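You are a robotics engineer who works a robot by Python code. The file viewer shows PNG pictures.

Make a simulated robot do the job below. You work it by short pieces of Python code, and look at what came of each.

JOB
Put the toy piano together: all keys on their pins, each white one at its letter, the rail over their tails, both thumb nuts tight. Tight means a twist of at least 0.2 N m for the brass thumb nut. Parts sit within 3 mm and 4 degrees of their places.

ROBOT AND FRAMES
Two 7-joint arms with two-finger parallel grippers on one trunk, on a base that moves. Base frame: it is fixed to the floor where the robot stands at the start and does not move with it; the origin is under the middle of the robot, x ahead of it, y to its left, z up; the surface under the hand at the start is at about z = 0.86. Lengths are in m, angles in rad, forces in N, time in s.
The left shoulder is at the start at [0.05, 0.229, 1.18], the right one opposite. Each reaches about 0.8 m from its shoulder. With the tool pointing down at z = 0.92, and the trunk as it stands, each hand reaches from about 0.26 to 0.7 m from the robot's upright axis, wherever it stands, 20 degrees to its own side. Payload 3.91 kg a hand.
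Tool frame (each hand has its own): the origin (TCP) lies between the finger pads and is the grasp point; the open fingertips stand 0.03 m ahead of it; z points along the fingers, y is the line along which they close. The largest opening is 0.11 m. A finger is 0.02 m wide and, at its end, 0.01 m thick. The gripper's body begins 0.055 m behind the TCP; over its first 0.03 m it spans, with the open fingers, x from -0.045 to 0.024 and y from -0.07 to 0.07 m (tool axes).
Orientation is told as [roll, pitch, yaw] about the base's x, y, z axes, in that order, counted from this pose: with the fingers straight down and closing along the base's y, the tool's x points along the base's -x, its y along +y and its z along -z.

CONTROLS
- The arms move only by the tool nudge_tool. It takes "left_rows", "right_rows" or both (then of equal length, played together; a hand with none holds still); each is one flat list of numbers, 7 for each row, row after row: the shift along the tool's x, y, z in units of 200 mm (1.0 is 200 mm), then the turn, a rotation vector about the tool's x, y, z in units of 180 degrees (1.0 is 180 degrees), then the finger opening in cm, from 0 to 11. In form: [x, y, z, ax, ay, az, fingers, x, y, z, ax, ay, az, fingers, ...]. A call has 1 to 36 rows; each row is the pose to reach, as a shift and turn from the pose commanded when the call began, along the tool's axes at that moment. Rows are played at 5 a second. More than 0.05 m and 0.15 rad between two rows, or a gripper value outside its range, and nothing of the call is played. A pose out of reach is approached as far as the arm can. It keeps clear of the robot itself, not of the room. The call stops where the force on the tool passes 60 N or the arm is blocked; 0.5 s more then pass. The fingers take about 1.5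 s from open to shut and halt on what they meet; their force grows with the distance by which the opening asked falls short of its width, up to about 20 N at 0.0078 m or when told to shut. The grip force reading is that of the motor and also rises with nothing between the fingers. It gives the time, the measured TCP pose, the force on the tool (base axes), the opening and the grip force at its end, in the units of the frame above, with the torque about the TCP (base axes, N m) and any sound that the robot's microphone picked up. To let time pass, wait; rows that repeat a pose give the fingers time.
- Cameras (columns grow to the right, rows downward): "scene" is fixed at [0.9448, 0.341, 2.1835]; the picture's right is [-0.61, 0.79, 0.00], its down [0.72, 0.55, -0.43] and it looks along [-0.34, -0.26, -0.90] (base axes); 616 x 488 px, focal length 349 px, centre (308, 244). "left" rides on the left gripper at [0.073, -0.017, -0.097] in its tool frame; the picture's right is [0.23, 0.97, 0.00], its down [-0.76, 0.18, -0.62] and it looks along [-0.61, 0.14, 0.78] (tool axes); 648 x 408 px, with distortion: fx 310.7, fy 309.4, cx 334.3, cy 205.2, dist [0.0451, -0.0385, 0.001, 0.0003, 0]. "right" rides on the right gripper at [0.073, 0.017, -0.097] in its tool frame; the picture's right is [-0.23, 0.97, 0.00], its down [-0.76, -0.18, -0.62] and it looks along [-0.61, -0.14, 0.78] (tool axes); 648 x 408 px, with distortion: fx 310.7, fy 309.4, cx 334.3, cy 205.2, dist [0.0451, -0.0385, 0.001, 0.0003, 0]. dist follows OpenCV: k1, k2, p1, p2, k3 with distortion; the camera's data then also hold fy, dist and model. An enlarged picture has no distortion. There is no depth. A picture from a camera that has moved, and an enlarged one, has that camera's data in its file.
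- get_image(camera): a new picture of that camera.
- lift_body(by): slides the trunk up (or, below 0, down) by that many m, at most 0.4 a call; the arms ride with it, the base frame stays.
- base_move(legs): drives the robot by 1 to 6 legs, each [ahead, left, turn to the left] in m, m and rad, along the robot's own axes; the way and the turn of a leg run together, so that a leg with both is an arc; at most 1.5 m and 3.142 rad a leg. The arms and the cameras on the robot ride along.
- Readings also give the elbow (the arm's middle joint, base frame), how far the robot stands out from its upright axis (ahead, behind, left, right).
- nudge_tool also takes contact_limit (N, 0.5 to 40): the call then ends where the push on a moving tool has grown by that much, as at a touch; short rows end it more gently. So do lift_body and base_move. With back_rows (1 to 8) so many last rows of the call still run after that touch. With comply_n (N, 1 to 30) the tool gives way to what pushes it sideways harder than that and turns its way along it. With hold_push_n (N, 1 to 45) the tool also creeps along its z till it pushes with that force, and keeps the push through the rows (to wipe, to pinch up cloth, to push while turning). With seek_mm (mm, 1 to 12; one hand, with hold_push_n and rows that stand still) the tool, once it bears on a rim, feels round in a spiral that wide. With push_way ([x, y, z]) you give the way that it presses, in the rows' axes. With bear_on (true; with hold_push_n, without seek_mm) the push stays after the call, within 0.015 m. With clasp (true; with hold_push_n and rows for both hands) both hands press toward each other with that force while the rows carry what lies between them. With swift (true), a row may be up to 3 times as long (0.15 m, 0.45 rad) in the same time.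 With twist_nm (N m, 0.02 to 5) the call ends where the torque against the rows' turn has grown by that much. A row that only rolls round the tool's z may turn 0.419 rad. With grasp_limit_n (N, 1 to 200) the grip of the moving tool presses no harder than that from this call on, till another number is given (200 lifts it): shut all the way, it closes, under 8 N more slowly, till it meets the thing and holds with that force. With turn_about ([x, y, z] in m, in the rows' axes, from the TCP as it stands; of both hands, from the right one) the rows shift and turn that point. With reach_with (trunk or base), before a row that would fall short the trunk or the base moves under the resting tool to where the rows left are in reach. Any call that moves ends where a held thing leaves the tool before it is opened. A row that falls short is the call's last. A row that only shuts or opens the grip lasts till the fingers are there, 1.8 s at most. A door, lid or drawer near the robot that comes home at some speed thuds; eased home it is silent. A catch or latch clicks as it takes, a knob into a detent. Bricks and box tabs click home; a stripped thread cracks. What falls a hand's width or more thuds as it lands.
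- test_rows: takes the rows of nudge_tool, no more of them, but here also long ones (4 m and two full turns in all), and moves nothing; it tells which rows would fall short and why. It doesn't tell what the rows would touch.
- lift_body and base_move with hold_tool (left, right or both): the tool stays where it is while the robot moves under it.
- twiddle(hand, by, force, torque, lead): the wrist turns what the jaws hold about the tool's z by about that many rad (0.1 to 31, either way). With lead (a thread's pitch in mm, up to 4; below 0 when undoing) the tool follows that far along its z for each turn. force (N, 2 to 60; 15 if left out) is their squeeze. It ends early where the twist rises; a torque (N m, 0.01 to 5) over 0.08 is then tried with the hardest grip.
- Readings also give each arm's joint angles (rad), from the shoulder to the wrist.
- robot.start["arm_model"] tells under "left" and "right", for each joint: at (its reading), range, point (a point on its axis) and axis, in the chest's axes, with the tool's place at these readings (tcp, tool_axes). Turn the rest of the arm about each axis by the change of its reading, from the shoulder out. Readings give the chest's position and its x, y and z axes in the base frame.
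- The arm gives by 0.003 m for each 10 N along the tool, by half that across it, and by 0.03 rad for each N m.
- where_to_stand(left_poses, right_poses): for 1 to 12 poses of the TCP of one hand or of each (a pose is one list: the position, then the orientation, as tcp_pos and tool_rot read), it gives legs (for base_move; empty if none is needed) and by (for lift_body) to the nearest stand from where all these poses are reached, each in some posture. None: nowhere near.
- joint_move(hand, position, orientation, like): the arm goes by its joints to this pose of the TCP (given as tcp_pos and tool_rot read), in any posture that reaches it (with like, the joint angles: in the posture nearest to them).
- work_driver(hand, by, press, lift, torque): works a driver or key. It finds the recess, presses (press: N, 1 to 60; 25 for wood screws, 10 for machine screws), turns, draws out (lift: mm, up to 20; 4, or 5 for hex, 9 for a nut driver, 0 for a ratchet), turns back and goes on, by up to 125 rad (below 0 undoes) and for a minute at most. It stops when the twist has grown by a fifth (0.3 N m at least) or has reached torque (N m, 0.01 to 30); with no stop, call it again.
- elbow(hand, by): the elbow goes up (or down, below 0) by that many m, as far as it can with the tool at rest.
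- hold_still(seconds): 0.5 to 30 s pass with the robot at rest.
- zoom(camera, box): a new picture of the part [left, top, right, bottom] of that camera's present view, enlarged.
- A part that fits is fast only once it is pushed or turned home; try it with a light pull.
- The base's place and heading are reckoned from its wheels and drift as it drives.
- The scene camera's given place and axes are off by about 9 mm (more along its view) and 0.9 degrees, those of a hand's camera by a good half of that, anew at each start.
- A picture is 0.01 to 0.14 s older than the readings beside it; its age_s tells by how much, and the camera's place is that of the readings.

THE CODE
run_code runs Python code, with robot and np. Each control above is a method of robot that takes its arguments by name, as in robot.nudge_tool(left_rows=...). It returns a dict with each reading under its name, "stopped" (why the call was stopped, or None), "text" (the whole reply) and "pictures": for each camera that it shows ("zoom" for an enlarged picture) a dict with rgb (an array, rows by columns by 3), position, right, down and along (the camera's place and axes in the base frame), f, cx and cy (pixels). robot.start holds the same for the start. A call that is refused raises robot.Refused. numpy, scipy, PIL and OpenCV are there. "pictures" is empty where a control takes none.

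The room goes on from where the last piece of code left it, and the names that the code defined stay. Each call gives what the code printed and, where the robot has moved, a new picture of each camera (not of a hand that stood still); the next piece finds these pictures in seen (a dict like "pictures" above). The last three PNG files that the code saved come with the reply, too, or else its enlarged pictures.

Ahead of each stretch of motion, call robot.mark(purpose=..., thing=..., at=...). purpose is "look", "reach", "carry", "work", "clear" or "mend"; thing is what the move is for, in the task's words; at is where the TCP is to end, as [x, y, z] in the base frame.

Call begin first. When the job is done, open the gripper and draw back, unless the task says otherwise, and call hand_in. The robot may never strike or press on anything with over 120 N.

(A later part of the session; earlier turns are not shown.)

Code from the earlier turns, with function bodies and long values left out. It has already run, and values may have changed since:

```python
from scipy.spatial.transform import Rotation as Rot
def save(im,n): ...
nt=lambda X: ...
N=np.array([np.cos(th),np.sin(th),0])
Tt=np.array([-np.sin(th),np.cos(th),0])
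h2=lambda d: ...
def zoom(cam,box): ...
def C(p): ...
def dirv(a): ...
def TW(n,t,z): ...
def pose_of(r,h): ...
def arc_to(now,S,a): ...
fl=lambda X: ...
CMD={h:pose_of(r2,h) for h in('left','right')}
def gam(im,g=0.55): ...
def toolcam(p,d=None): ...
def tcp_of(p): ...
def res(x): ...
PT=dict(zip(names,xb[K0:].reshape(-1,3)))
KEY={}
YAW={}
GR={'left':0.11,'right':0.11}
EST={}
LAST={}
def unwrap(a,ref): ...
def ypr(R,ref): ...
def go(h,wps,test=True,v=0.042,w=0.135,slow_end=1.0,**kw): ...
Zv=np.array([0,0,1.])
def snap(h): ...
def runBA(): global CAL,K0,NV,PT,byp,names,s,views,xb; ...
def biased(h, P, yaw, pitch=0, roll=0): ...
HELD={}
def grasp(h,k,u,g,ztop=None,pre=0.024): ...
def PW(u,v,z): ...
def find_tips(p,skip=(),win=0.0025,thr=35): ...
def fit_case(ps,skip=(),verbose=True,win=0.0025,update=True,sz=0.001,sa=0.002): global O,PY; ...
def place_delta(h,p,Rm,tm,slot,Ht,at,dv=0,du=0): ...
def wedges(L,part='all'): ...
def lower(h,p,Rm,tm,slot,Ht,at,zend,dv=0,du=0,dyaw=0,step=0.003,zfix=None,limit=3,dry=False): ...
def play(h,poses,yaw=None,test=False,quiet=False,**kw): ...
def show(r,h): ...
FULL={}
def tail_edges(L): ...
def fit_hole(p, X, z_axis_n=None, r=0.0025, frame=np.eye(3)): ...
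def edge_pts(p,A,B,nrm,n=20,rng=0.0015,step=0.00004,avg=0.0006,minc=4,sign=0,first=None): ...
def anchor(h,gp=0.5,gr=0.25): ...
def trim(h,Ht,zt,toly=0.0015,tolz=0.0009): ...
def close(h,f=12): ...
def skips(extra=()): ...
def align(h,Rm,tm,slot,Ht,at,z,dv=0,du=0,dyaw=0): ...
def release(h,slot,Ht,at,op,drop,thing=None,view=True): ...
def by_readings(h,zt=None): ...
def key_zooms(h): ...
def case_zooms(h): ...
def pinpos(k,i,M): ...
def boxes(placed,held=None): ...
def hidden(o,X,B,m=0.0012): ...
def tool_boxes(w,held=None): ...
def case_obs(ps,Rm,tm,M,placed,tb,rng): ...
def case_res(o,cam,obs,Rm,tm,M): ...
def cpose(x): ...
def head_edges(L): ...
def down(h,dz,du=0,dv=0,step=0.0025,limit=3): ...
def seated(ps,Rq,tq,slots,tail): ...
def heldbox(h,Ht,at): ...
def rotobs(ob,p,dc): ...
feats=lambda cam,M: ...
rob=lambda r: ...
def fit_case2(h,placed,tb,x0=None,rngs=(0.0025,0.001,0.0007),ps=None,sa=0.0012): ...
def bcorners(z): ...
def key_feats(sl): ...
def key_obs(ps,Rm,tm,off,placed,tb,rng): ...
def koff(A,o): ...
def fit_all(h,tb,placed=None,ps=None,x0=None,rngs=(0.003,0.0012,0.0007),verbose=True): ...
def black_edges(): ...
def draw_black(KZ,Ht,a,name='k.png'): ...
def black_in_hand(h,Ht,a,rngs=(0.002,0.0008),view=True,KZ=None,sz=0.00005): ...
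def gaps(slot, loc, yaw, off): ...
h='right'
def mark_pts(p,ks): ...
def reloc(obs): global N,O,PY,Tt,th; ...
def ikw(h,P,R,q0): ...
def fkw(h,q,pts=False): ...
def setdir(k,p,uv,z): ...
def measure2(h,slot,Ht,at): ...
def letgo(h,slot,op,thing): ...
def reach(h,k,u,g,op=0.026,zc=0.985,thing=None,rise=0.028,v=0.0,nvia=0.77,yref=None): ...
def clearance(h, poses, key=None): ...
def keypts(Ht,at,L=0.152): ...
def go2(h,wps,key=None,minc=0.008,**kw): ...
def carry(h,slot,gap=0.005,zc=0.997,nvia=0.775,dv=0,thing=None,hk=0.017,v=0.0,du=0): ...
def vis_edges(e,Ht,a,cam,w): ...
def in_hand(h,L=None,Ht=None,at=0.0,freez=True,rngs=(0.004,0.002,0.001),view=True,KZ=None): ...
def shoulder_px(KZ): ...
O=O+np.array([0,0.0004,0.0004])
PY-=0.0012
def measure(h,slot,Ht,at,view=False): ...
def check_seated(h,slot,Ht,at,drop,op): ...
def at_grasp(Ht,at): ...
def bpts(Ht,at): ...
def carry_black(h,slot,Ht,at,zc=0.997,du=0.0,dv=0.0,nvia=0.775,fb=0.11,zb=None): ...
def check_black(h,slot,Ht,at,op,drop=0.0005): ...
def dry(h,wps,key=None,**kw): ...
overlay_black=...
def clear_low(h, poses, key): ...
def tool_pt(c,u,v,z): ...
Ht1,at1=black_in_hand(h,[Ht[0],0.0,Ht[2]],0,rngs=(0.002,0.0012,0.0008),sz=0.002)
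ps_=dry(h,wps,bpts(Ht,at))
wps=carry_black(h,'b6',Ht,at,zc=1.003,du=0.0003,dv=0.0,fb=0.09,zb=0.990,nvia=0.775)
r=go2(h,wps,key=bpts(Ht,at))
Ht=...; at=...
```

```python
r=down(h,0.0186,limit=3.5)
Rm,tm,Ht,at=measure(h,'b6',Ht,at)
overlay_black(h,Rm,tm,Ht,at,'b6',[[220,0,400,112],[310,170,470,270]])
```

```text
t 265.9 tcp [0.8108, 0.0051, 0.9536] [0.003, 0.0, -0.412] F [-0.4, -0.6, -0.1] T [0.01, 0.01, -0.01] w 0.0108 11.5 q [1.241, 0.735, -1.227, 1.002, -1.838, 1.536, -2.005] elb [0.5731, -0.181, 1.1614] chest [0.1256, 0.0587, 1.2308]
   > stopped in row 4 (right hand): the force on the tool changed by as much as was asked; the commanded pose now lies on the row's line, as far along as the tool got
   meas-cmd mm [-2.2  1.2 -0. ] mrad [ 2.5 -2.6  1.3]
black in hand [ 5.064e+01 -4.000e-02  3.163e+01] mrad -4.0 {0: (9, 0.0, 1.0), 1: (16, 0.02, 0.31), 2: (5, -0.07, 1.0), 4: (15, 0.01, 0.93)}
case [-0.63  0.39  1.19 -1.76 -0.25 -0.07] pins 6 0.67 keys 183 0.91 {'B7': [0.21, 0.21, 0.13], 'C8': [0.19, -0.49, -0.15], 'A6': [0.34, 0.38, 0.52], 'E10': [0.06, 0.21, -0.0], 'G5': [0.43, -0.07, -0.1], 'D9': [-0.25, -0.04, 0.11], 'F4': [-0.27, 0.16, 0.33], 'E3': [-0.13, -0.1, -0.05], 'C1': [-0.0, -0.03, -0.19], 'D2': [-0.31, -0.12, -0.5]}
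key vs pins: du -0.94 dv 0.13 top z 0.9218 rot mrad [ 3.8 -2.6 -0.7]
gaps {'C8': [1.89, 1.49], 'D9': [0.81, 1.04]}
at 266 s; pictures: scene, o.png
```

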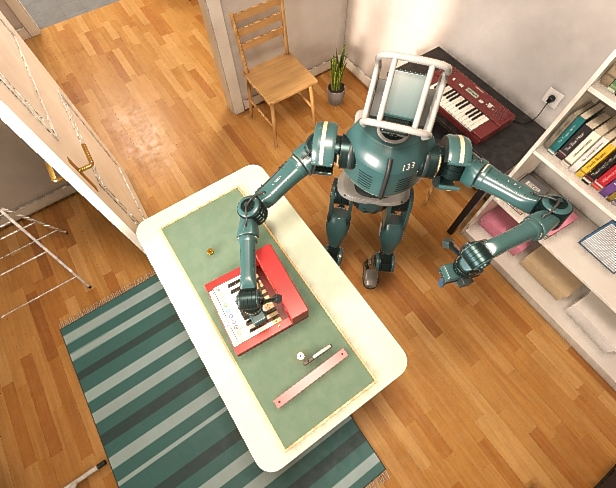

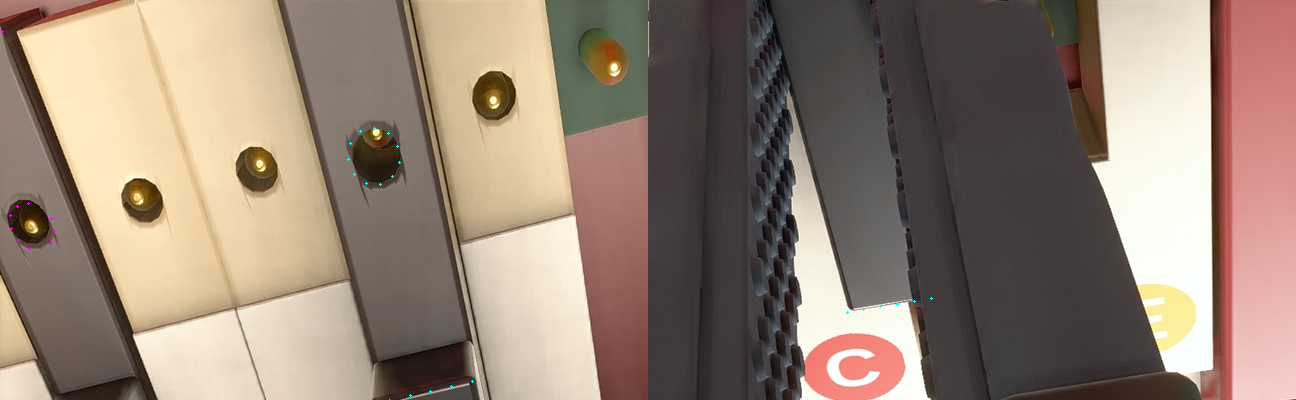

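```python
P,R=CMD[h];d=dirv(PY+np.pi/2)*(-0.0012)
poses=[(P+d+Zv*0.0006,R,0),(P+d,R,0)]+[(P+d-Zv*z,R,0) for z in np.linspace(0,0.0155,8)[1:]]
r=play(h,poses,contact_limit=3.5)
Rm,tm,Ht,at=measure(h,'b6',Ht,at)
overlay_black(h,Rm,tm,Ht,at,'b6',[[220,0,400,112],[310,170,470,270]])
```

```text
t 268.1 tcp [0.8119, 0.0035, 0.9388] [0.003, 0.001, -0.412] F [-0.8, -0.6, -1.2] T [0.0, 0.03, -0.02] w 0.0108 11.4 q [1.22, 0.724, -1.232, 0.976, -1.841, 1.504, -2.019] elb [0.5709, -0.1762, 1.1532] chest [0.1255, 0.0587, 1.2308]
   meas-cmd mm [-1.   1.7  0.3] mrad [ 2.3 -1.7 -0.3]
black in hand [50.59  0.57 31.67] mrad -11.7 {0: (9, -0.11, 0.89), 1: (16, 0.1, 0.44), 2: (5, -0.03, 1.0), 4: (15, 0.08, 0.67)}
case [-1.19  1.24  0.87 -4.69 -1.22 -0.38] pins 6 0.67 keys 158 0.93 {'B7': [0.16, 0.26, 0.13], 'C8': [0.14, -0.53, -0.12], 'A6': [0.31, 0.42, 0.48], 'E10': [0.02, 0.18, -0.03], 'G5': [0.39, -0.05, -0.15], 'D9': [-0.29, -0.03, 0.04], 'F4': [-0.32, 0.23, 0.29], 'E3': [-0.18, 0.0, -0.12], 'C1': [-0.0, -0.03, -0.19], 'D2': [-0.0, -0.06, -0.47]}
key vs pins: du 0.38 dv 0.33 top z 0.9068 rot mrad [ 3.6 -1.5 -8.6]
gaps {'C8': [2.29, 0.87], 'D9': [0.5, 1.58]}
at 268 s; pictures: scene, right, o.png
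```

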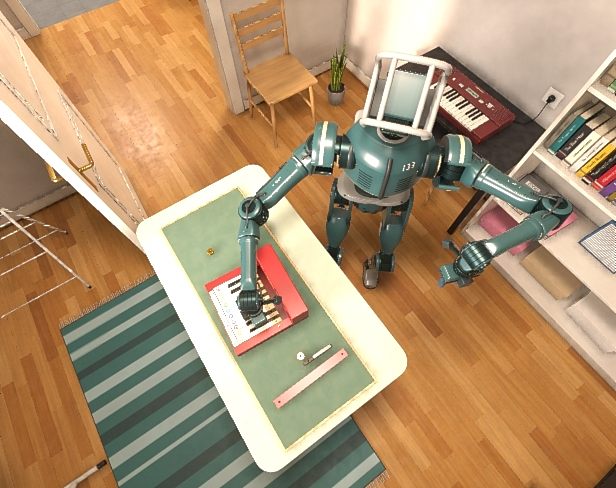

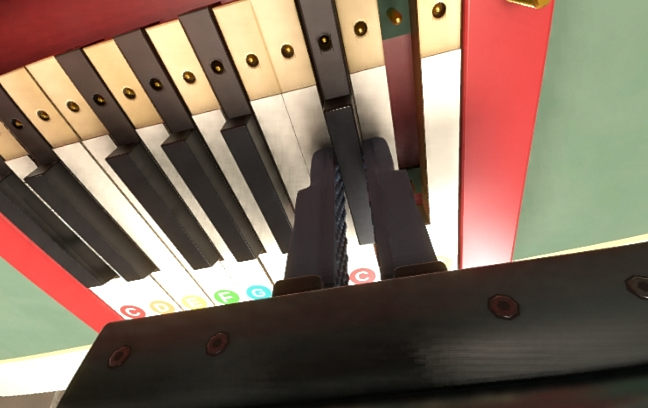

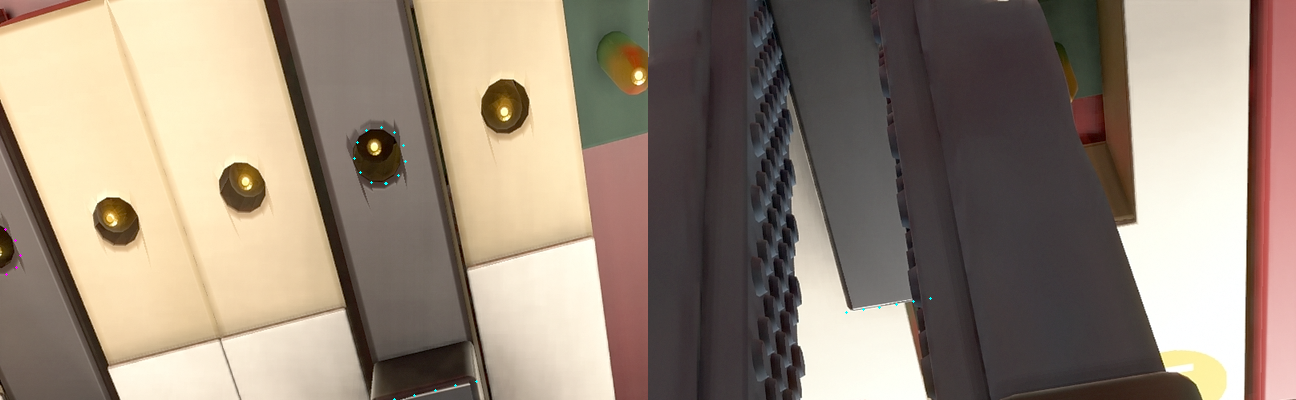

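```python
r=letgo(h,'b6',0.0155,'black key')
Rq,tq,off,xq,_=fit_all(h,tool_boxes(0.0155),verbose=True)
overlay_black(h,Rq,tq,Ht+[0,0,1],at,'b6',[[200,0,380,112],[260,170,420,270]])
z=zoom('scene',[255,320,375,420]);save(z['rgb'],'s.png')
```

```text
t 269.4 tcp [0.8121, 0.0033, 0.9387] [0.003, 0.0, -0.413] F [0.3, 0.1, -0.2] T [-0.01, -0.01, 0.02] w 0.0157 0.0 q [1.22, 0.724, -1.232, 0.976, -1.841, 1.503, -2.019] elb [0.5709, -0.1762, 1.1532] chest [0.1255, 0.0587, 1.2309]
   > right_mean force: [0.13, 0.35, 0.24]
   meas-cmd mm [-0.8  1.5  0.2] mrad [ 2.2 -2.5 -1. ]
case [-1.01  1.43  1.55 -4.04 -1.34 -0.29] pins 6 0.67 keys 153 0.93 {'B7': [0.19, 0.25, 0.1], 'C8': [0.16, -0.51, -0.21], 'A6': [0.31, 0.4, 0.48], 'E10': [0.07, 0.22, -0.04], 'G5': [0.4, -0.07, -0.14], 'D9': [-0.3, -0.05, 0.15], 'F4': [-0.33, 0.2, 0.28], 'E3': [-0.18, -0.03, -0.11], 'C1': [0.0, -0.03, -0.18], 'D2': [-0.0, -0.06, -0.48]}
at 269 s; pictures: scene, right, o.png, s.png
```

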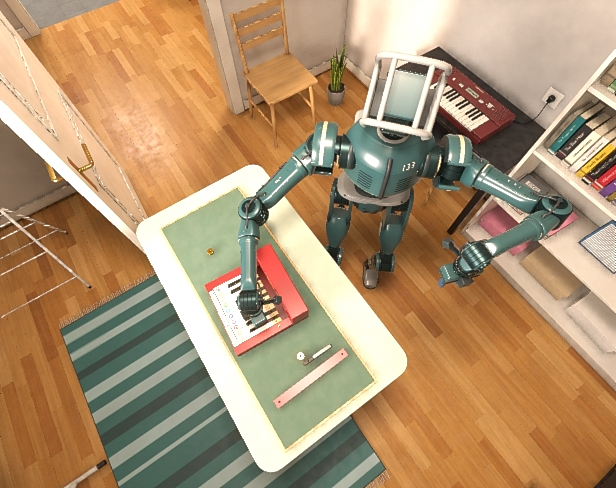

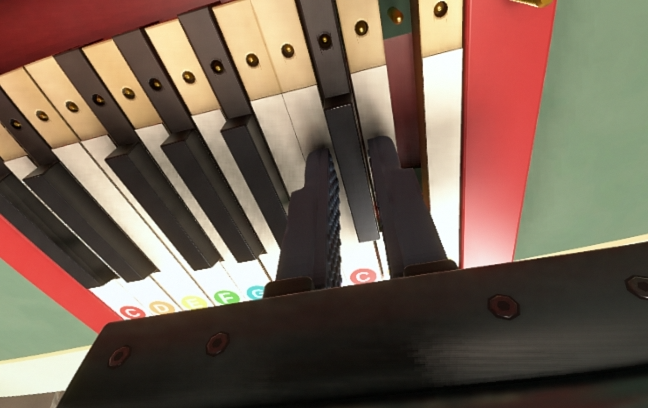

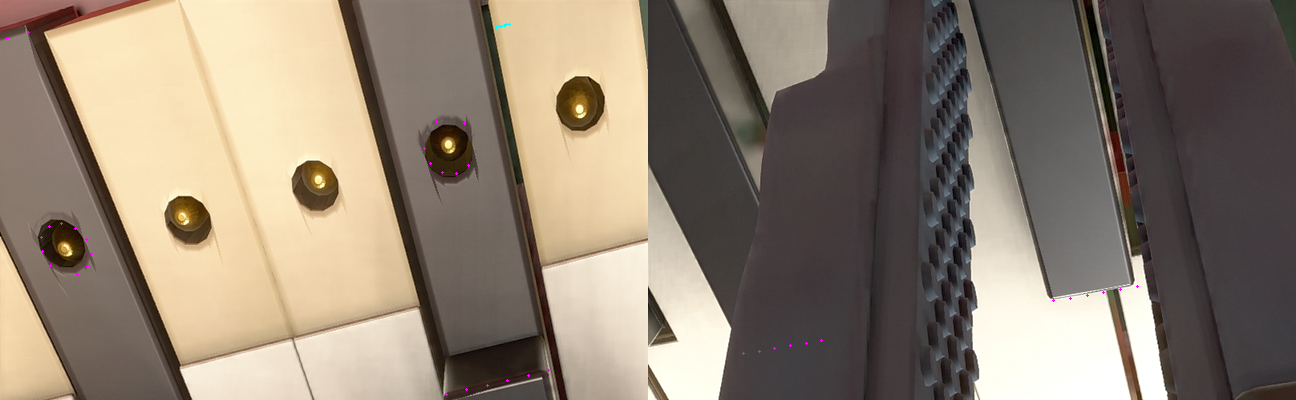

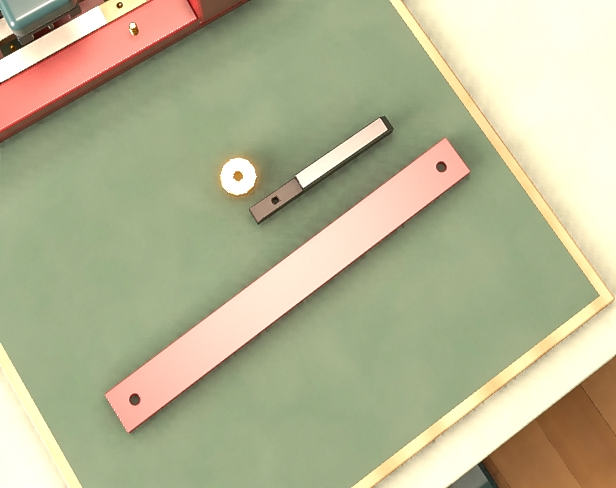

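```python
P0=CMD[h][0];Tg=TW(0.685,0.285,1.035)
robot.mark(purpose='clear',thing='black key',at=fl(Tg))
wps=[(P0+Zv*0.028,YAW[h],GR[h]),(P0+0.25*(Tg-P0)*[1,1,0]+Zv*0.075,YAW[h],0.022),(Tg,YAW[h],0.026)]
r=go2(h,wps,slow_end=1.5)
if r:
    HDn=0.495;S=np.array([0.125,0.0549,0])+Tt*0.21-N*0.002
    leg=arc_to((np.array([0.125,0.0549,0]),HDn),S,HDn);print(leg)
    robot.mark(purpose='reach',thing='black key',at=fl(Tg+Tt*0.21))
    r=robot.base_move(legs=[leg]);print(r['text'])
```

```text
clearance 31 mm at row 5 of 6 [0.01 0.03 0.03]
t 271.0 tcp [0.7397, 0.035, 1.0351] [0.004, -0.005, -0.414] F [1.0, -0.6, 0.4] T [0.0, -0.02, 0.03] w 0.0251 0.1 q [1.309, 0.848, -1.189, 1.44, -1.772, 1.723, -1.691] elb [0.5694, -0.2123, 1.1788] chest [0.1255, 0.0586, 1.2309]
   meas-cmd mm [-1.9  0.1  0.9] mrad [ 2.  -6.5  0.1]
[0.15534582721917792, 0.14132117309727268, 0.0]
time_s: 276.4
left_tcp_pos: [0.4569, 0.661, 1.1216]
left_tool_rot: [0.0, -0.001, 0.864]
left_ft_force: [-0.6, 0.5, 0.3]
left_wrist_torque: [0.01, 0.0, -0.02]
left_width: 0.0398
left_grasp_force: 0.0
left_joint angles: [1.841, 0.976, -1.641, 1.937, -1.375, 1.658, -1.798]
left_elbow: [0.1821, 0.7834, 1.2821]
right_tcp_pos: [0.8112, 0.2233, 1.0355]
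right_tool_rot: [0.005, -0.002, -0.42]
right_ft_force: [0.2, -0.7, -0.5]
right_wrist_torque: [-0.01, 0.03, 0.0]
right_width: 0.0251
right_grasp_force: 0.1
right_joint angles: [1.311, 0.848, -1.189, 1.438, -1.77, 1.724, -1.693]
right_elbow: [0.643, -0.0211, 1.1819]
trunk travel left (down, up): [-0.451, 0.052]
robot x, y, heading: [0.1967, 0.259, 0.483]
stands out: [0.588, 0.295, 0.538, 0.518]
chest position: [0.1985, 0.2525, 1.2312]
chest axes: [[0.8837, 0.4681, -0.0004], [-0.4681, 0.8837, -0.0002], [0.0003, 0.0004, 1.0]]
stops so far: 1
at 276 s; pictures: scene, right, left
```

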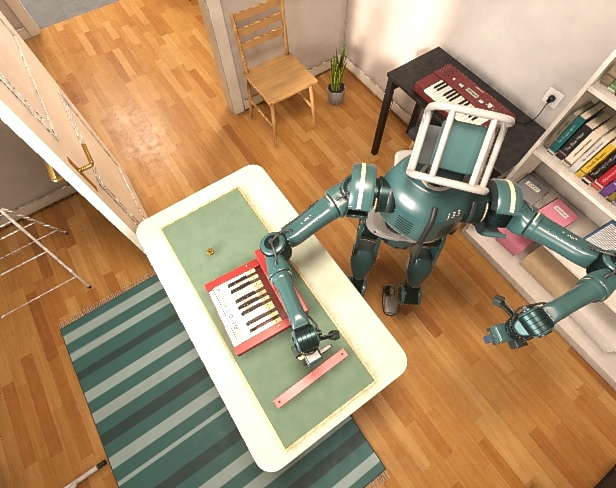

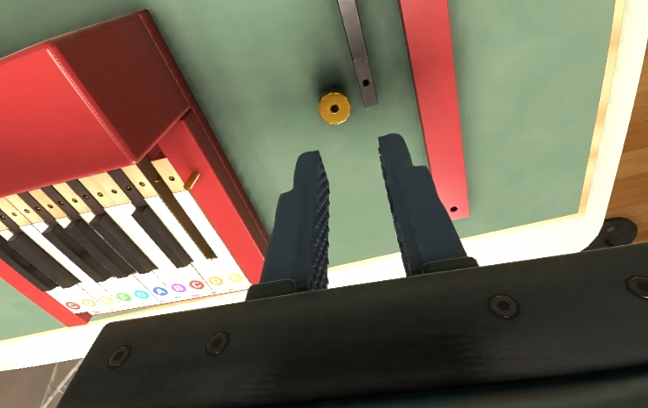

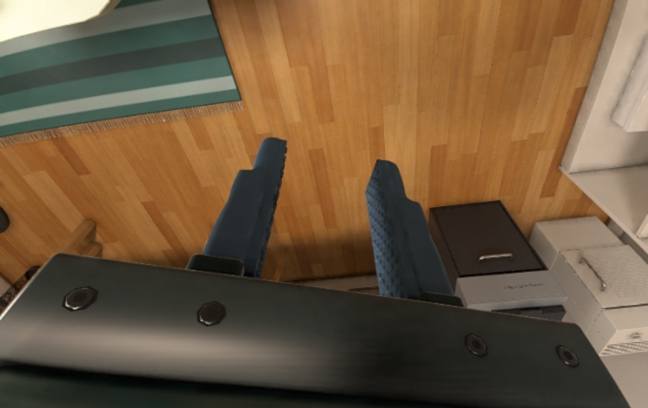

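```python
offP=CMD[h][0]-EST[h][0];offR=CMD[h][1]@EST[h][1].T
LAST[h]=r;p=robot.get_image(camera=h)['pictures'][h];p['cam']=h;FULL[h]=p
P,R=pose_of(r,h);P2,R2=tcp_of(p);P=0.75*P2+0.25*P;R=Rot.from_matrix([R,R2]).mean().as_matrix();EST[h]=(P,R)
CMD[h]=(P+offP,offR@R);YAW[h]=ypr(CMD[h][1],YAW[h])[0];print(CMD[h][0],YAW[h])
save(mark_pts(p,['hLb1','nL','railF','sL','boxFL','boxRL','r17','r16','chLo','chLi','b7']),'m.png')
```

```text
[0.81455737 0.22351361 1.03440986] -0.4203707877064802
at 276 s; pictures: m.png
```

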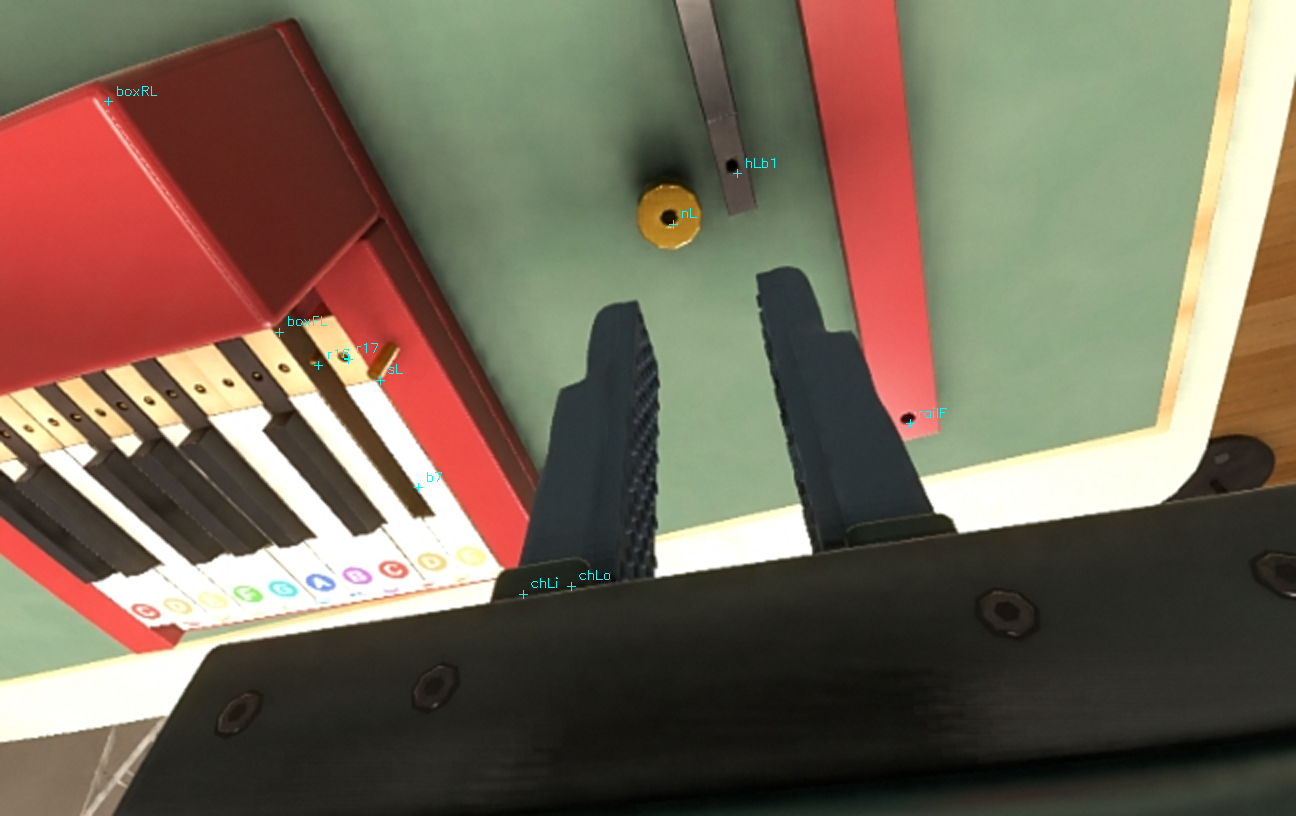

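```python
reloc([(p,h2({'hLb1':(732,166),'nL':(669,217),'railF':(908,418),'sL':(375,375),'boxFL':(273,325),'boxRL':(99,93),'r17':(343,356)}))])
PS=[zoom(h,b) for b in ([0,150,150,245],[100,140,250,235],[20,230,170,325],[130,215,280,310])]
Rq,tq,off,xq,_=fit_all(h,tool_boxes(0.025),ps=PS)
z1=zoom(h,[310,0,470,101]);z2=zoom(h,[400,160,508,228]);z3=zoom(h,[285,65,393,133])
print('Lb1',KEY['Lb1'],fit_hole(C(z1),KEY['Lb1'][0]))
print('railF',PT['railF'],fit_hole(C(z2),np.r_[PT['railF'][:2],0.882],r=0.0041))
print('nL',PT['nL'],fit_hole(C(z3),np.r_[PT['nL'][:2],0.884],r=0.0033))
save(np.hstack([z1['rgb'][:400],z2['rgb'][:400],z3['rgb'][:400]]),'z.png')
CH=np.array(r['chest position']) if 'chest position' in r else None;print([k for k in r])
```

```text
drift [-2.52  0.05  4.55 -0.67] px [ 0.3  0.2  0.   0.4  0.2  0.   0.2  0.2 -0.6  0.1 -0.2 -0.   0.6 -0.6
 -0.7]
case [ 0.69 -0.16 -0.   -7.73 -0.77  0.71] pins 1 1.0 keys 278 0.86 {'B7': [0.29, 0.1, 0.41], 'C8': [0.27, -0.34, -0.16], 'A6': [0.38, 0.23, 0.45], 'E10': [0.24, 0.37, 0.06], 'G5': [0.45, -0.11, -0.34], 'D9': [-0.63, 0.2, 0.3], 'F4': [-0.25, 0.1, 0.16], 'E3': [-0.11, -0.16, -0.07], 'C1': [-0.0, -0.01, -0.27], 'D2': [-0.31, -0.17, -0.55]}
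Lb1 [array([0.82443265, 0.23513555, 0.8866    ]), np.float64(2.7863377194280363)] (array([0.82425719, 0.23629014, 0.8866    ]), np.float64(0.002442777974862327), 24)
railF [0.98799624 0.23611208 0.88113555] (array([0.98693143, 0.23595755, 0.882     ]), np.float64(0.0038443484656438204), 24)
nL [0.82673503 0.20417744 0.88362465] (array([0.82654609, 0.20439287, 0.884     ]), np.float64(0.0034130625876689583), 24)
['stopped', 'text', 'time_s', 'left_tcp_pos', 'left_tool_rot', 'left_ft_force', 'left_wrist_torque', 'left_width', 'left_grasp_force', 'left_joint angles', 'left_elbow', 'right_tcp_pos', 'right_tool_rot', 'right_ft_force', 'right_wrist_torque', 'right_width', 'right_grasp_force', 'right_joint angles', 'right_elbow', 'trunk travel left (down, up)', 'robot x, y, heading', 'stands out', 'chest position', 'chest axes', 'stops so far', 'pictures']
at 276 s; pictures: z.png
```

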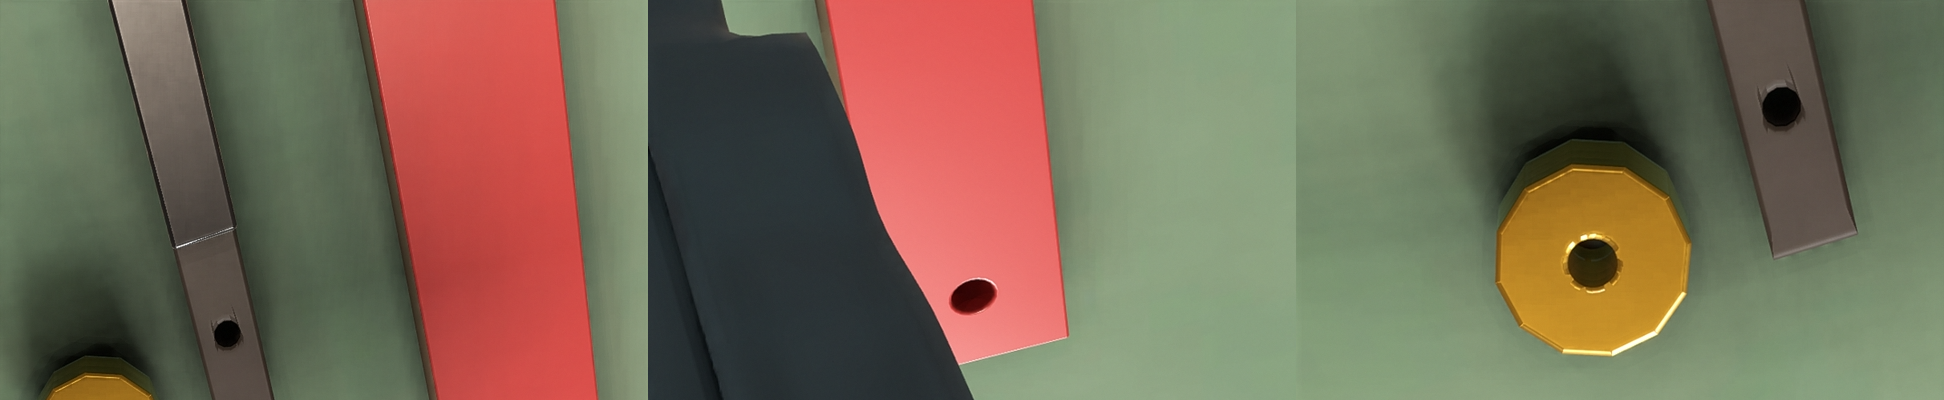

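```python
KEY['Lb1'][0]=np.array([0.8243,0.2362,0.8866]);PY-=0.006;O=O+dirv(PY)*0.0005
PT['railF']=np.array([0.9872,0.2360,0.882]);PT['nL']=np.array([0.8266,0.2044,0.884])
ra=np.arctan2(*(PT['railF']-PT['railN'])[1::-1]);rc=(PT['railF']+PT['railN'])/2;print('rail angle rel PY',ra-PY,np.linalg.norm((PT['railF']-PT['railN'])[:2]))
wrap=lambda y:float(unwrap(y,0))
tests={'railnear':(rc-dirv(ra)*0.048+Zv*0.02,ra-np.pi),'railfar':(rc+dirv(ra)*0.048+Zv*0.02,ra-np.pi),'nR':(PT['nR']+Zv*0.02,PY-np.pi),'nL':(PT['nL']+Zv*0.02,PY-np.pi),'sR':(PW(0,-0.1336,0.95),PY-np.pi),'sL':(PW(0,0.1336,0.95),PY-np.pi),'b7':(PW(0.05,0.096,0.94),PY-np.pi)}
for k,(X,y) in tests.items(): print(k,nt(X),robot.where_to_stand(right_poses=[fl(X)+[0,0,wrap(y)]])['text'][:200].replace('\n',' | '))
wps=reach(h,'Lb1',0.050,0.0095,op=0.026,zc=0.985,thing='black key',nvia=0.5,yref=PY)
G=wps[-1][0];y=wps[-1][1];P0=CMD[h][0]
wps=[(np.r_[(G+0.3*(P0-G))[:2],0.985],YAW[h]+0.7*(y-YAW[h]),0.026),(G+Zv*0.03,y,0.026),(G,y,0.026)]
r=go2(h,wps)
if r:
    Ht=by_readings(h)
    Ht,at=black_in_hand(h,Ht+[0,0,0.0005],np.pi,rngs=(0.003,0.0015,0.0008),sz=0.002);print(at_grasp(Ht,at))
```

```text
rail angle rel PY 0.0984772401795726 0.2674423111019795
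railnear (0.669, 0.549) legs: [[0.075, 0.15, 0.0]] | by: 0.0
railfar (0.765, 0.552) legs: [[0.15, 0.15, 0.0], [0.0, 0.0, 0.262]] | by: 0.0
nR (0.791, -0.076) legs: [[-0.3, -0.225, 0.0], [0.0, 0.0, 0.524]] | by: -0.1
nL (0.71, 0.47) legs: [] | by: -0.1
sR (0.699, 0.078) legs: [] | by: 0.0
sL (0.718, 0.344) legs: [] | by: 0.0
b7 (0.765, 0.303) legs: [] | by: 0.0
clearance 63 mm at row 6 of 7 [ 0.024 -0.07  -0.055]
t 278.1 tcp [0.7764, 0.2533, 0.9196] [0.001, -0.004, -0.358] F [-0.3, -0.1, -0.4] T [0.0, 0.0, 0.0] w 0.0251 0.2 q [1.117, 0.789, -1.274, 1.477, -1.885, 1.504, -1.646] elb [0.6309, -0.0107, 1.1331] chest [0.1984, 0.2526, 1.2313]
   meas-cmd mm [-1.5  0.1  1.9] mrad [ 0.2 -4.1 -3.2]
by readings [-51.27   0.55  34.56]
black in hand [-51.17  -0.52  33.87] mrad 7.7 {0: (9, -0.62, 0.33), 1: (16, 0.11, 0.56), 2: (7, -0.34, 0.14), 3: (7, -0.0, 1.0), 4: (22, 0.01, 0.91)}
[ 0.         -0.00091495  0.03386812]
at 278 s; pictures: scene, right, k.png
```

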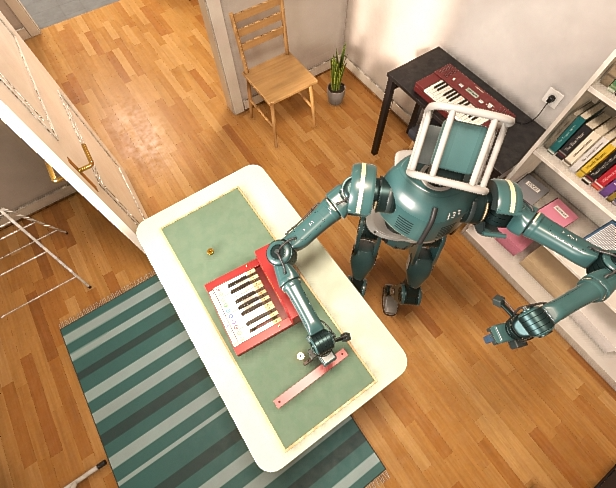

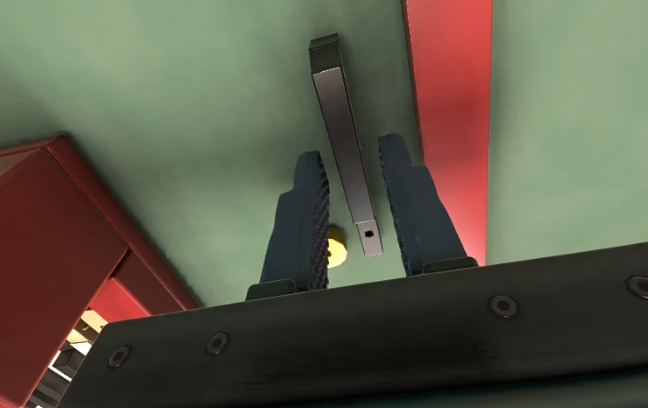

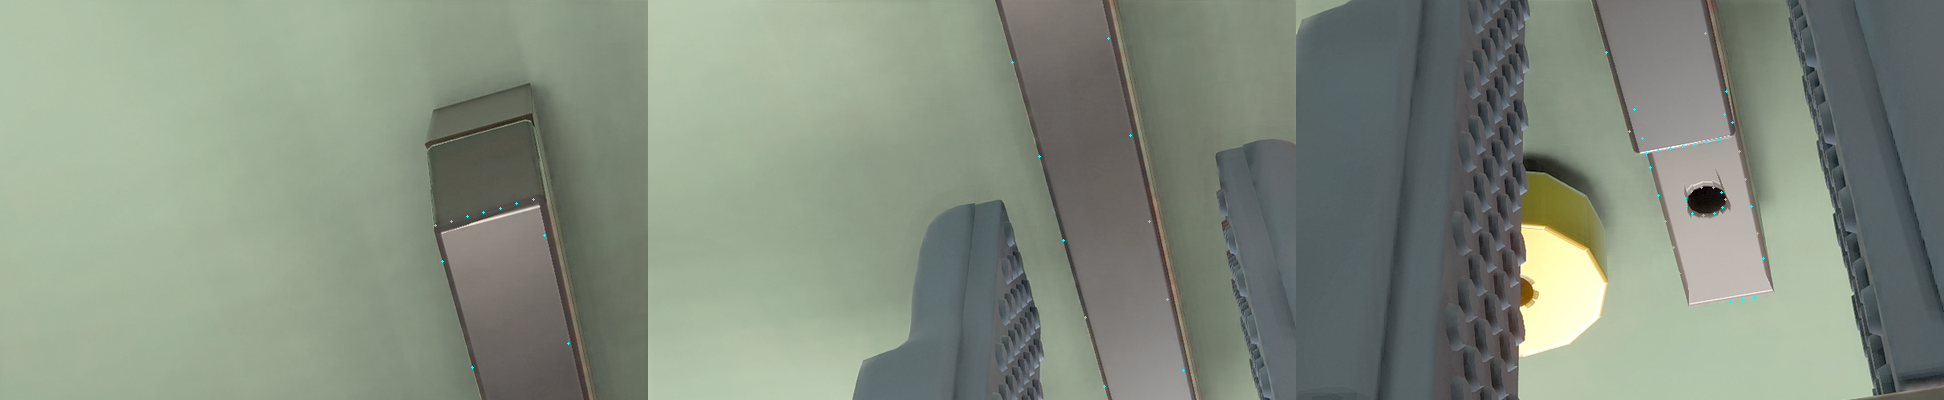

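```python
r=close(h)
Ht1,at1=black_in_hand(h,[Ht[0],-0.0003,Ht[2]+0.0005],np.pi,rngs=(0.002,0.0012,0.0008),sz=0.002)
Ht,at=Ht1,at1
a=zoom(h,[295,10,375,60]);b=zoom(h,[335,205,415,255]);save(np.hstack([gam(a['rgb'],0.7),gam(b['rgb'],0.7)]),'z.png')
wps=carry_black(h,'b7',Ht,at,zc=1.003,du=-0.0005,dv=0.0007,fb=0.10,zb=0.996,nvia=0.775)
print([ (nt(w[0]),round(w[0][2],3),round(w[1],3),w[2]) for w in wps])
ps_=dry(h,wps,bpts(Ht,at));clear_low(h,ps_,bpts(Ht,at))
```

```text
t 279.4 tcp [0.7764, 0.2531, 0.9194] [0.001, -0.005, -0.358] F [-0.1, 0.2, 0.1] T [0.03, -0.02, 0.0] w 0.0112 10.6 q [1.117, 0.789, -1.274, 1.477, -1.885, 1.504, -1.644] elb [0.6309, -0.0107, 1.1331] chest [0.1984, 0.2526, 1.2313]
   > right_mean force: [0.27, 0.19, 0.13]
   meas-cmd mm [-1.4 -0.1  1.7] mrad [-0.3 -5.  -3.2]
black in hand [-50.91  -0.27  33.37] mrad 0.3 {0: (9, 0.01, 0.44), 1: (12, 0.09, 0.67), 2: (6, -0.38, 0.17), 3: (7, -0.0, 1.0), 4: (15, 0.0, 0.73)}
[((0.647, 0.5), np.float64(0.947), np.float64(-0.355), 0), ((0.665, 0.486), np.float64(0.981), np.float64(-0.515), 0), ((0.775, 0.402), np.float64(1.003), np.float64(-1.956), 0), ((0.767, 0.314), np.float64(0.996), np.float64(-3.428), 0), ((0.766, 0.304), np.float64(0.96), np.float64(-3.556), 0)]
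clearance 27 mm at row 25 of 28 [-0.048 -0.006  0.049]
every row is in reach
low clearance [129, 123, 106, 92, 78, 67, 57, 50, 46, 44, 44, 45, 46, 46, 46, 45, 45, 42, 41, 41, 42, 43, 41, 39, 36, 23, 17, 17]
at 279 s; pictures: scene, right, k.png, z.png
```

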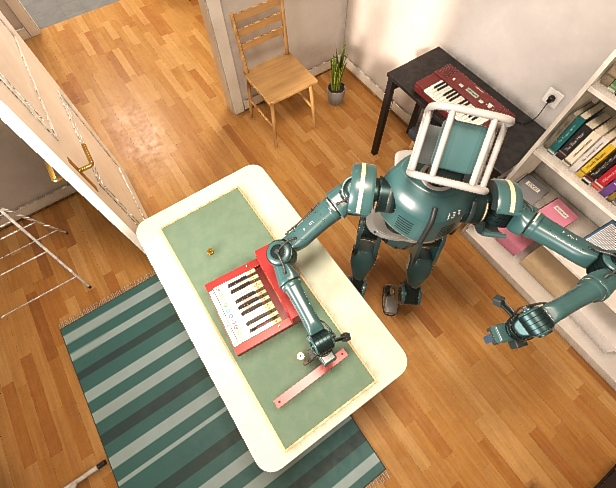

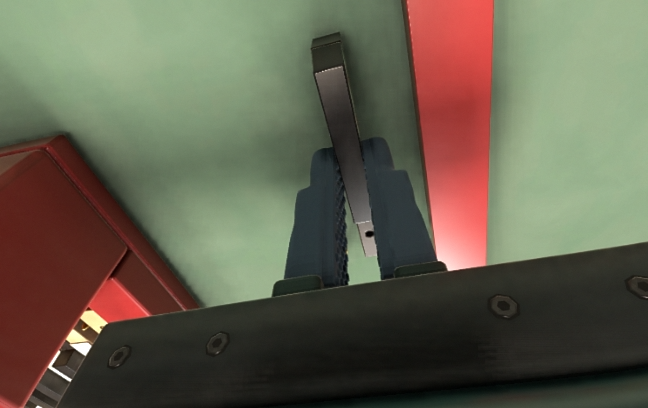

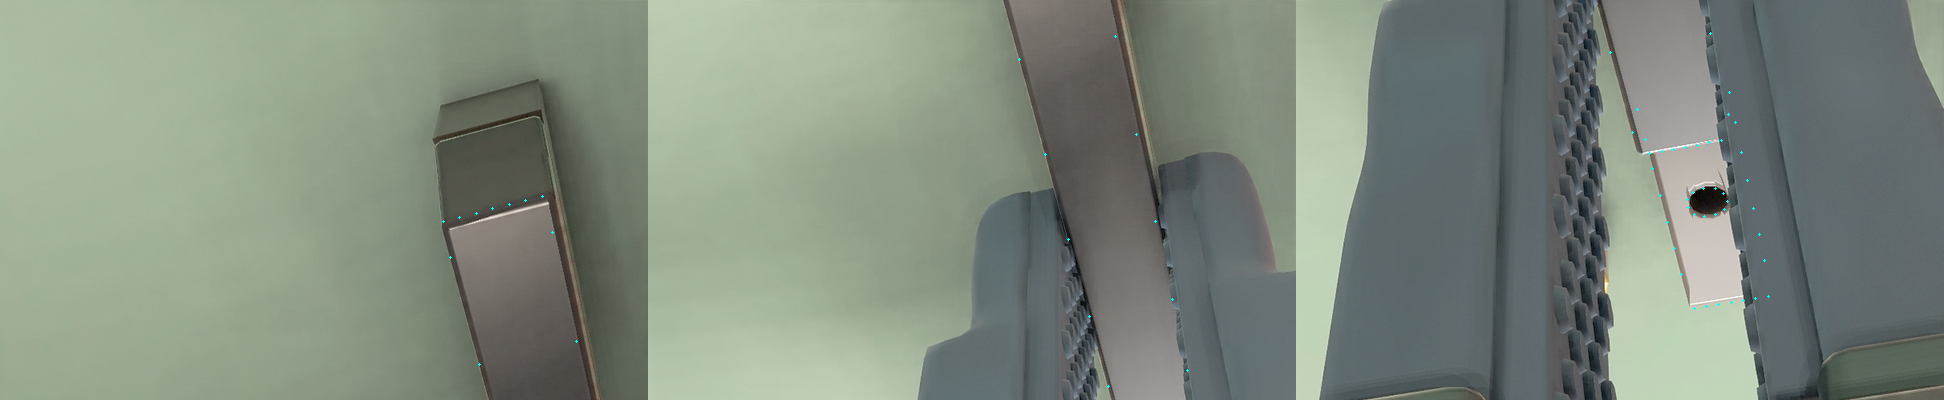

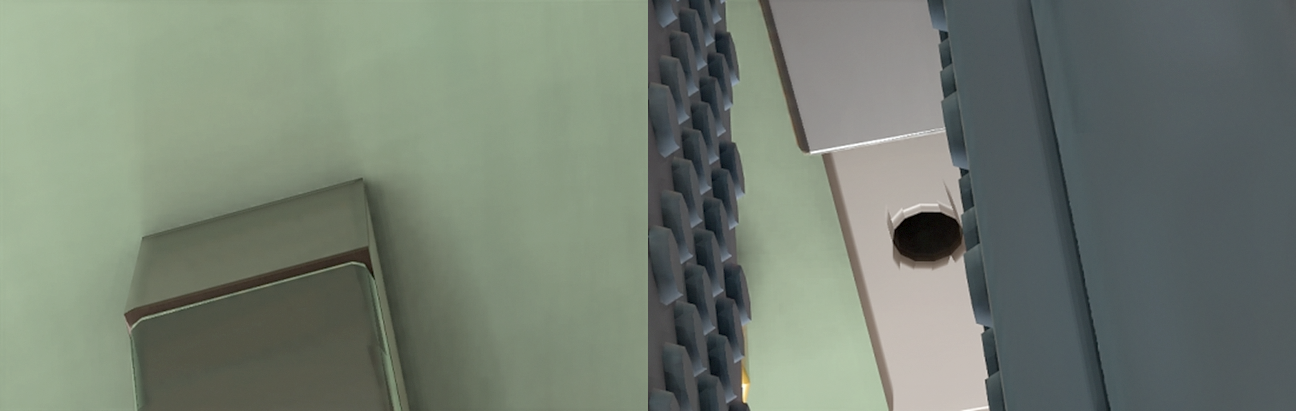

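```python
Ht[2]=0.0339;Ht[0]=-0.0510
c=toolcam(a);zb=Ht[2]+0.016
KB=[tool_pt(c,142,237,zb),tool_pt(c,363,179,zb)];print(np.round(np.array(KB)*1e3,2),(tool_pt(toolcam(b),927-648,236,Ht[2])*1e3).round(2))
wps=carry_black(h,'b7',Ht,at,zc=1.003,du=-0.0003,dv=0.0007,fb=0.10,zb=0.996,nvia=0.775)
r=go2(h,wps,key=bpts(Ht,at))
if r:
    Rm,tm,Ht,at=measure(h,'b7',Ht,at)
    a=zoom(h,[295,10,375,60]);b=zoom(h,[335,205,415,255]);save(np.hstack([gam(a['rgb'],0.7),gam(b['rgb'],0.7)]),'z.png')
```

```text
[[49.75 -5.62 49.9 ]
 [49.65  5.98 49.9 ]] [-5.111e+01 -4.000e-02  3.390e+01]
clearance 27 mm at row 25 of 28 [-0.048 -0.006  0.05 ]
t 285.4 tcp [0.8209, 0.0284, 0.9609] [-0.006, 0.006, 2.727] F [-0.2, 0.3, 0.7] T [0.02, 0.01, 0.02] w 0.0111 12.0 q [0.937, 1.257, -1.009, 1.466, -1.749, 1.497, 1.063] elb [0.5698, -0.1396, 1.1729] chest [0.1985, 0.2525, 1.2313]
   meas-cmd mm [-1.9 -0.2  0.3] mrad [ 3.9 -7.1 -0.7]
black in hand [-51.2   -0.33  33.91] mrad 1.2 {0: (9, -0.0, 1.0), 1: (11, -0.35, 0.27), 2: (6, -0.02, 1.0), 3: (7, -0.01, 1.0), 4: (16, -0.0, 1.0)}
case [-0.06 -0.21 -0.94 -2.46  0.33  0.06] pins 0 0 keys 104 0.97 {'B7': [0.04, 0.06, 0.18], 'C8': [0.04, -0.57, -0.54], 'A6': [0.15, 0.01, 0.07], 'E10': [0.22, 0.44, 0.04], 'G5': [0.18, -0.06, -0.01], 'D9': [-0.53, 0.26, 0.13], 'F4': [-0.1, 0.0, 0.0], 'E3': [0.0, 0.0, 0.0], 'C1': [0.0, 0.0, 0.0], 'D2': [0.0, 0.0, 0.0]}
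key vs pins: du -2.14 dv 0.77 top z 0.9270 rot mrad [ 6.6 -4.   2.4]
gaps {'D9': [1.5, 1.91], 'E10': [0.94, 0.28]}
at 285 s; pictures: scene, right, z.png
```

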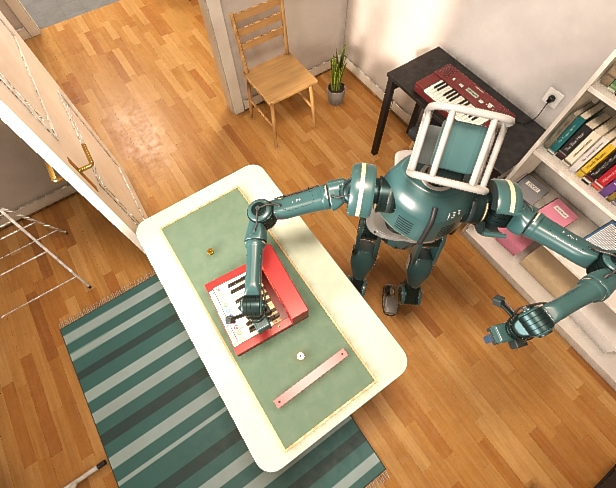

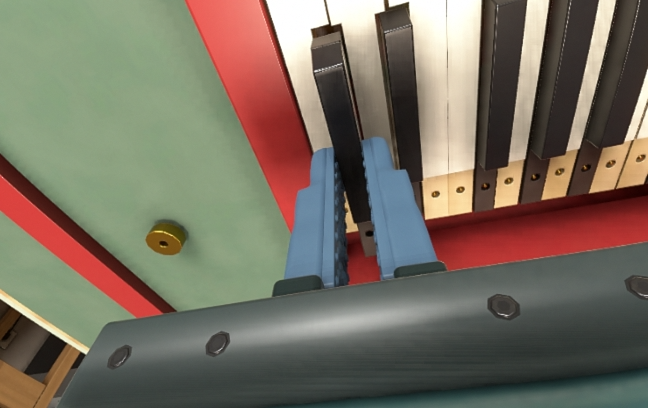

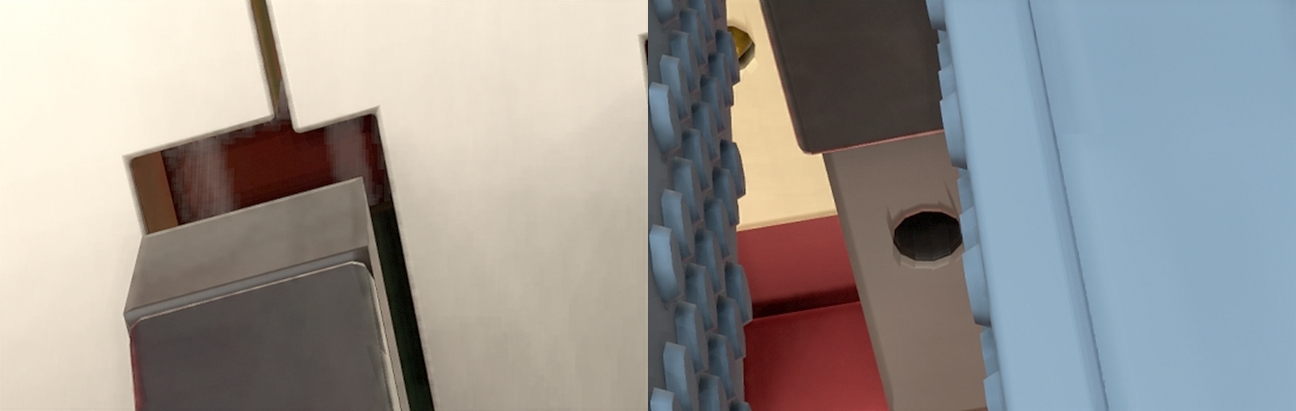

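```python
c=toolcam(a);zw=Ht[2]+HELD[h]['loc'][2]-0.906
print('slot',[(tool_pt(c,*uv,zw)*1e3).round(2) for uv in [(123,155),(378,107),(427+8,408),(143,234)]])
print('key',[(tool_pt(c,*uv,Ht[2]+0.016)*1e3).round(2) for uv in [(142,237),(362,178)]])
```

```text
slot [array([52.84, -6.03, 54.86]), array([51.85,  7.35, 54.86]), array([37.  ,  7.22, 54.86]), array([49.05, -6.04, 54.86])]
key [array([49.74, -5.62, 49.91]), array([49.71,  5.94, 49.91])]
at 285 s; pictures: none, as the robot has not moved
```

```python
r=align(h,Rm,tm,'b7',Ht,at,0.9232,dv=0.0007,du=-0.0017,dyaw=-0.0005)
Rm,tm,Ht,at=measure(h,'b7',Ht,at)
a=zoom(h,[295,10,375,60]);b=zoom(h,[335,205,415,255]);save(np.hstack([gam(a['rgb'],0.7),gam(b['rgb'],0.7)]),'z.png')
```

```text
key vs pins: du -2.14 dv 0.77 top z 0.9270 rot mrad [ 6.6 -4.   2.4]
t 286.1 tcp [0.8206, 0.0283, 0.9564] [-0.006, 0.004, 2.729] F [0.1, -0.6, -0.9] T [-0.05, 0.04, 0.01] w 0.0111 12.1 q [0.932, 1.255, -1.011, 1.464, -1.751, 1.489, 1.061] elb [0.5691, -0.1396, 1.1736] chest [0.1985, 0.2525, 1.2313]
   meas-cmd mm [-2.1  0.2  0.7] mrad [ 4.9 -5.1  4.1]
black in hand [-51.2   -0.33  33.91] mrad 1.3 {0: (9, -0.02, 1.0), 1: (11, -0.34, 0.27), 2: (6, -0.02, 1.0), 3: (7, -0.01, 1.0), 4: (16, -0.0, 1.0)}
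case [ 0.46  0.46 -0.2  -1.59  0.41 -0.01] pins 0 0 keys 99 0.97 {'B7': [-0.0, 0.02, 0.2], 'C8': [0.0, -0.6, -0.52], 'A6': [0.13, -0.02, 0.05], 'E10': [0.32, 0.48, 0.05], 'G5': [0.16, -0.07, -0.01], 'D9': [-0.51, 0.27, 0.14], 'F4': [-0.1, 0.0, 0.0], 'E3': [0.0, 0.0, 0.0], 'C1': [0.0, 0.0, 0.0], 'D2': [0.0, 0.0, 0.0]}
key vs pins: du -2.11 dv 0.09 top z 0.9233 rot mrad [ 6.8 -1.6  3.3]
gaps {'D9': [0.78, 1.31], 'E10': [1.68, 0.88]}
at 286 s; pictures: scene, right, z.png
```

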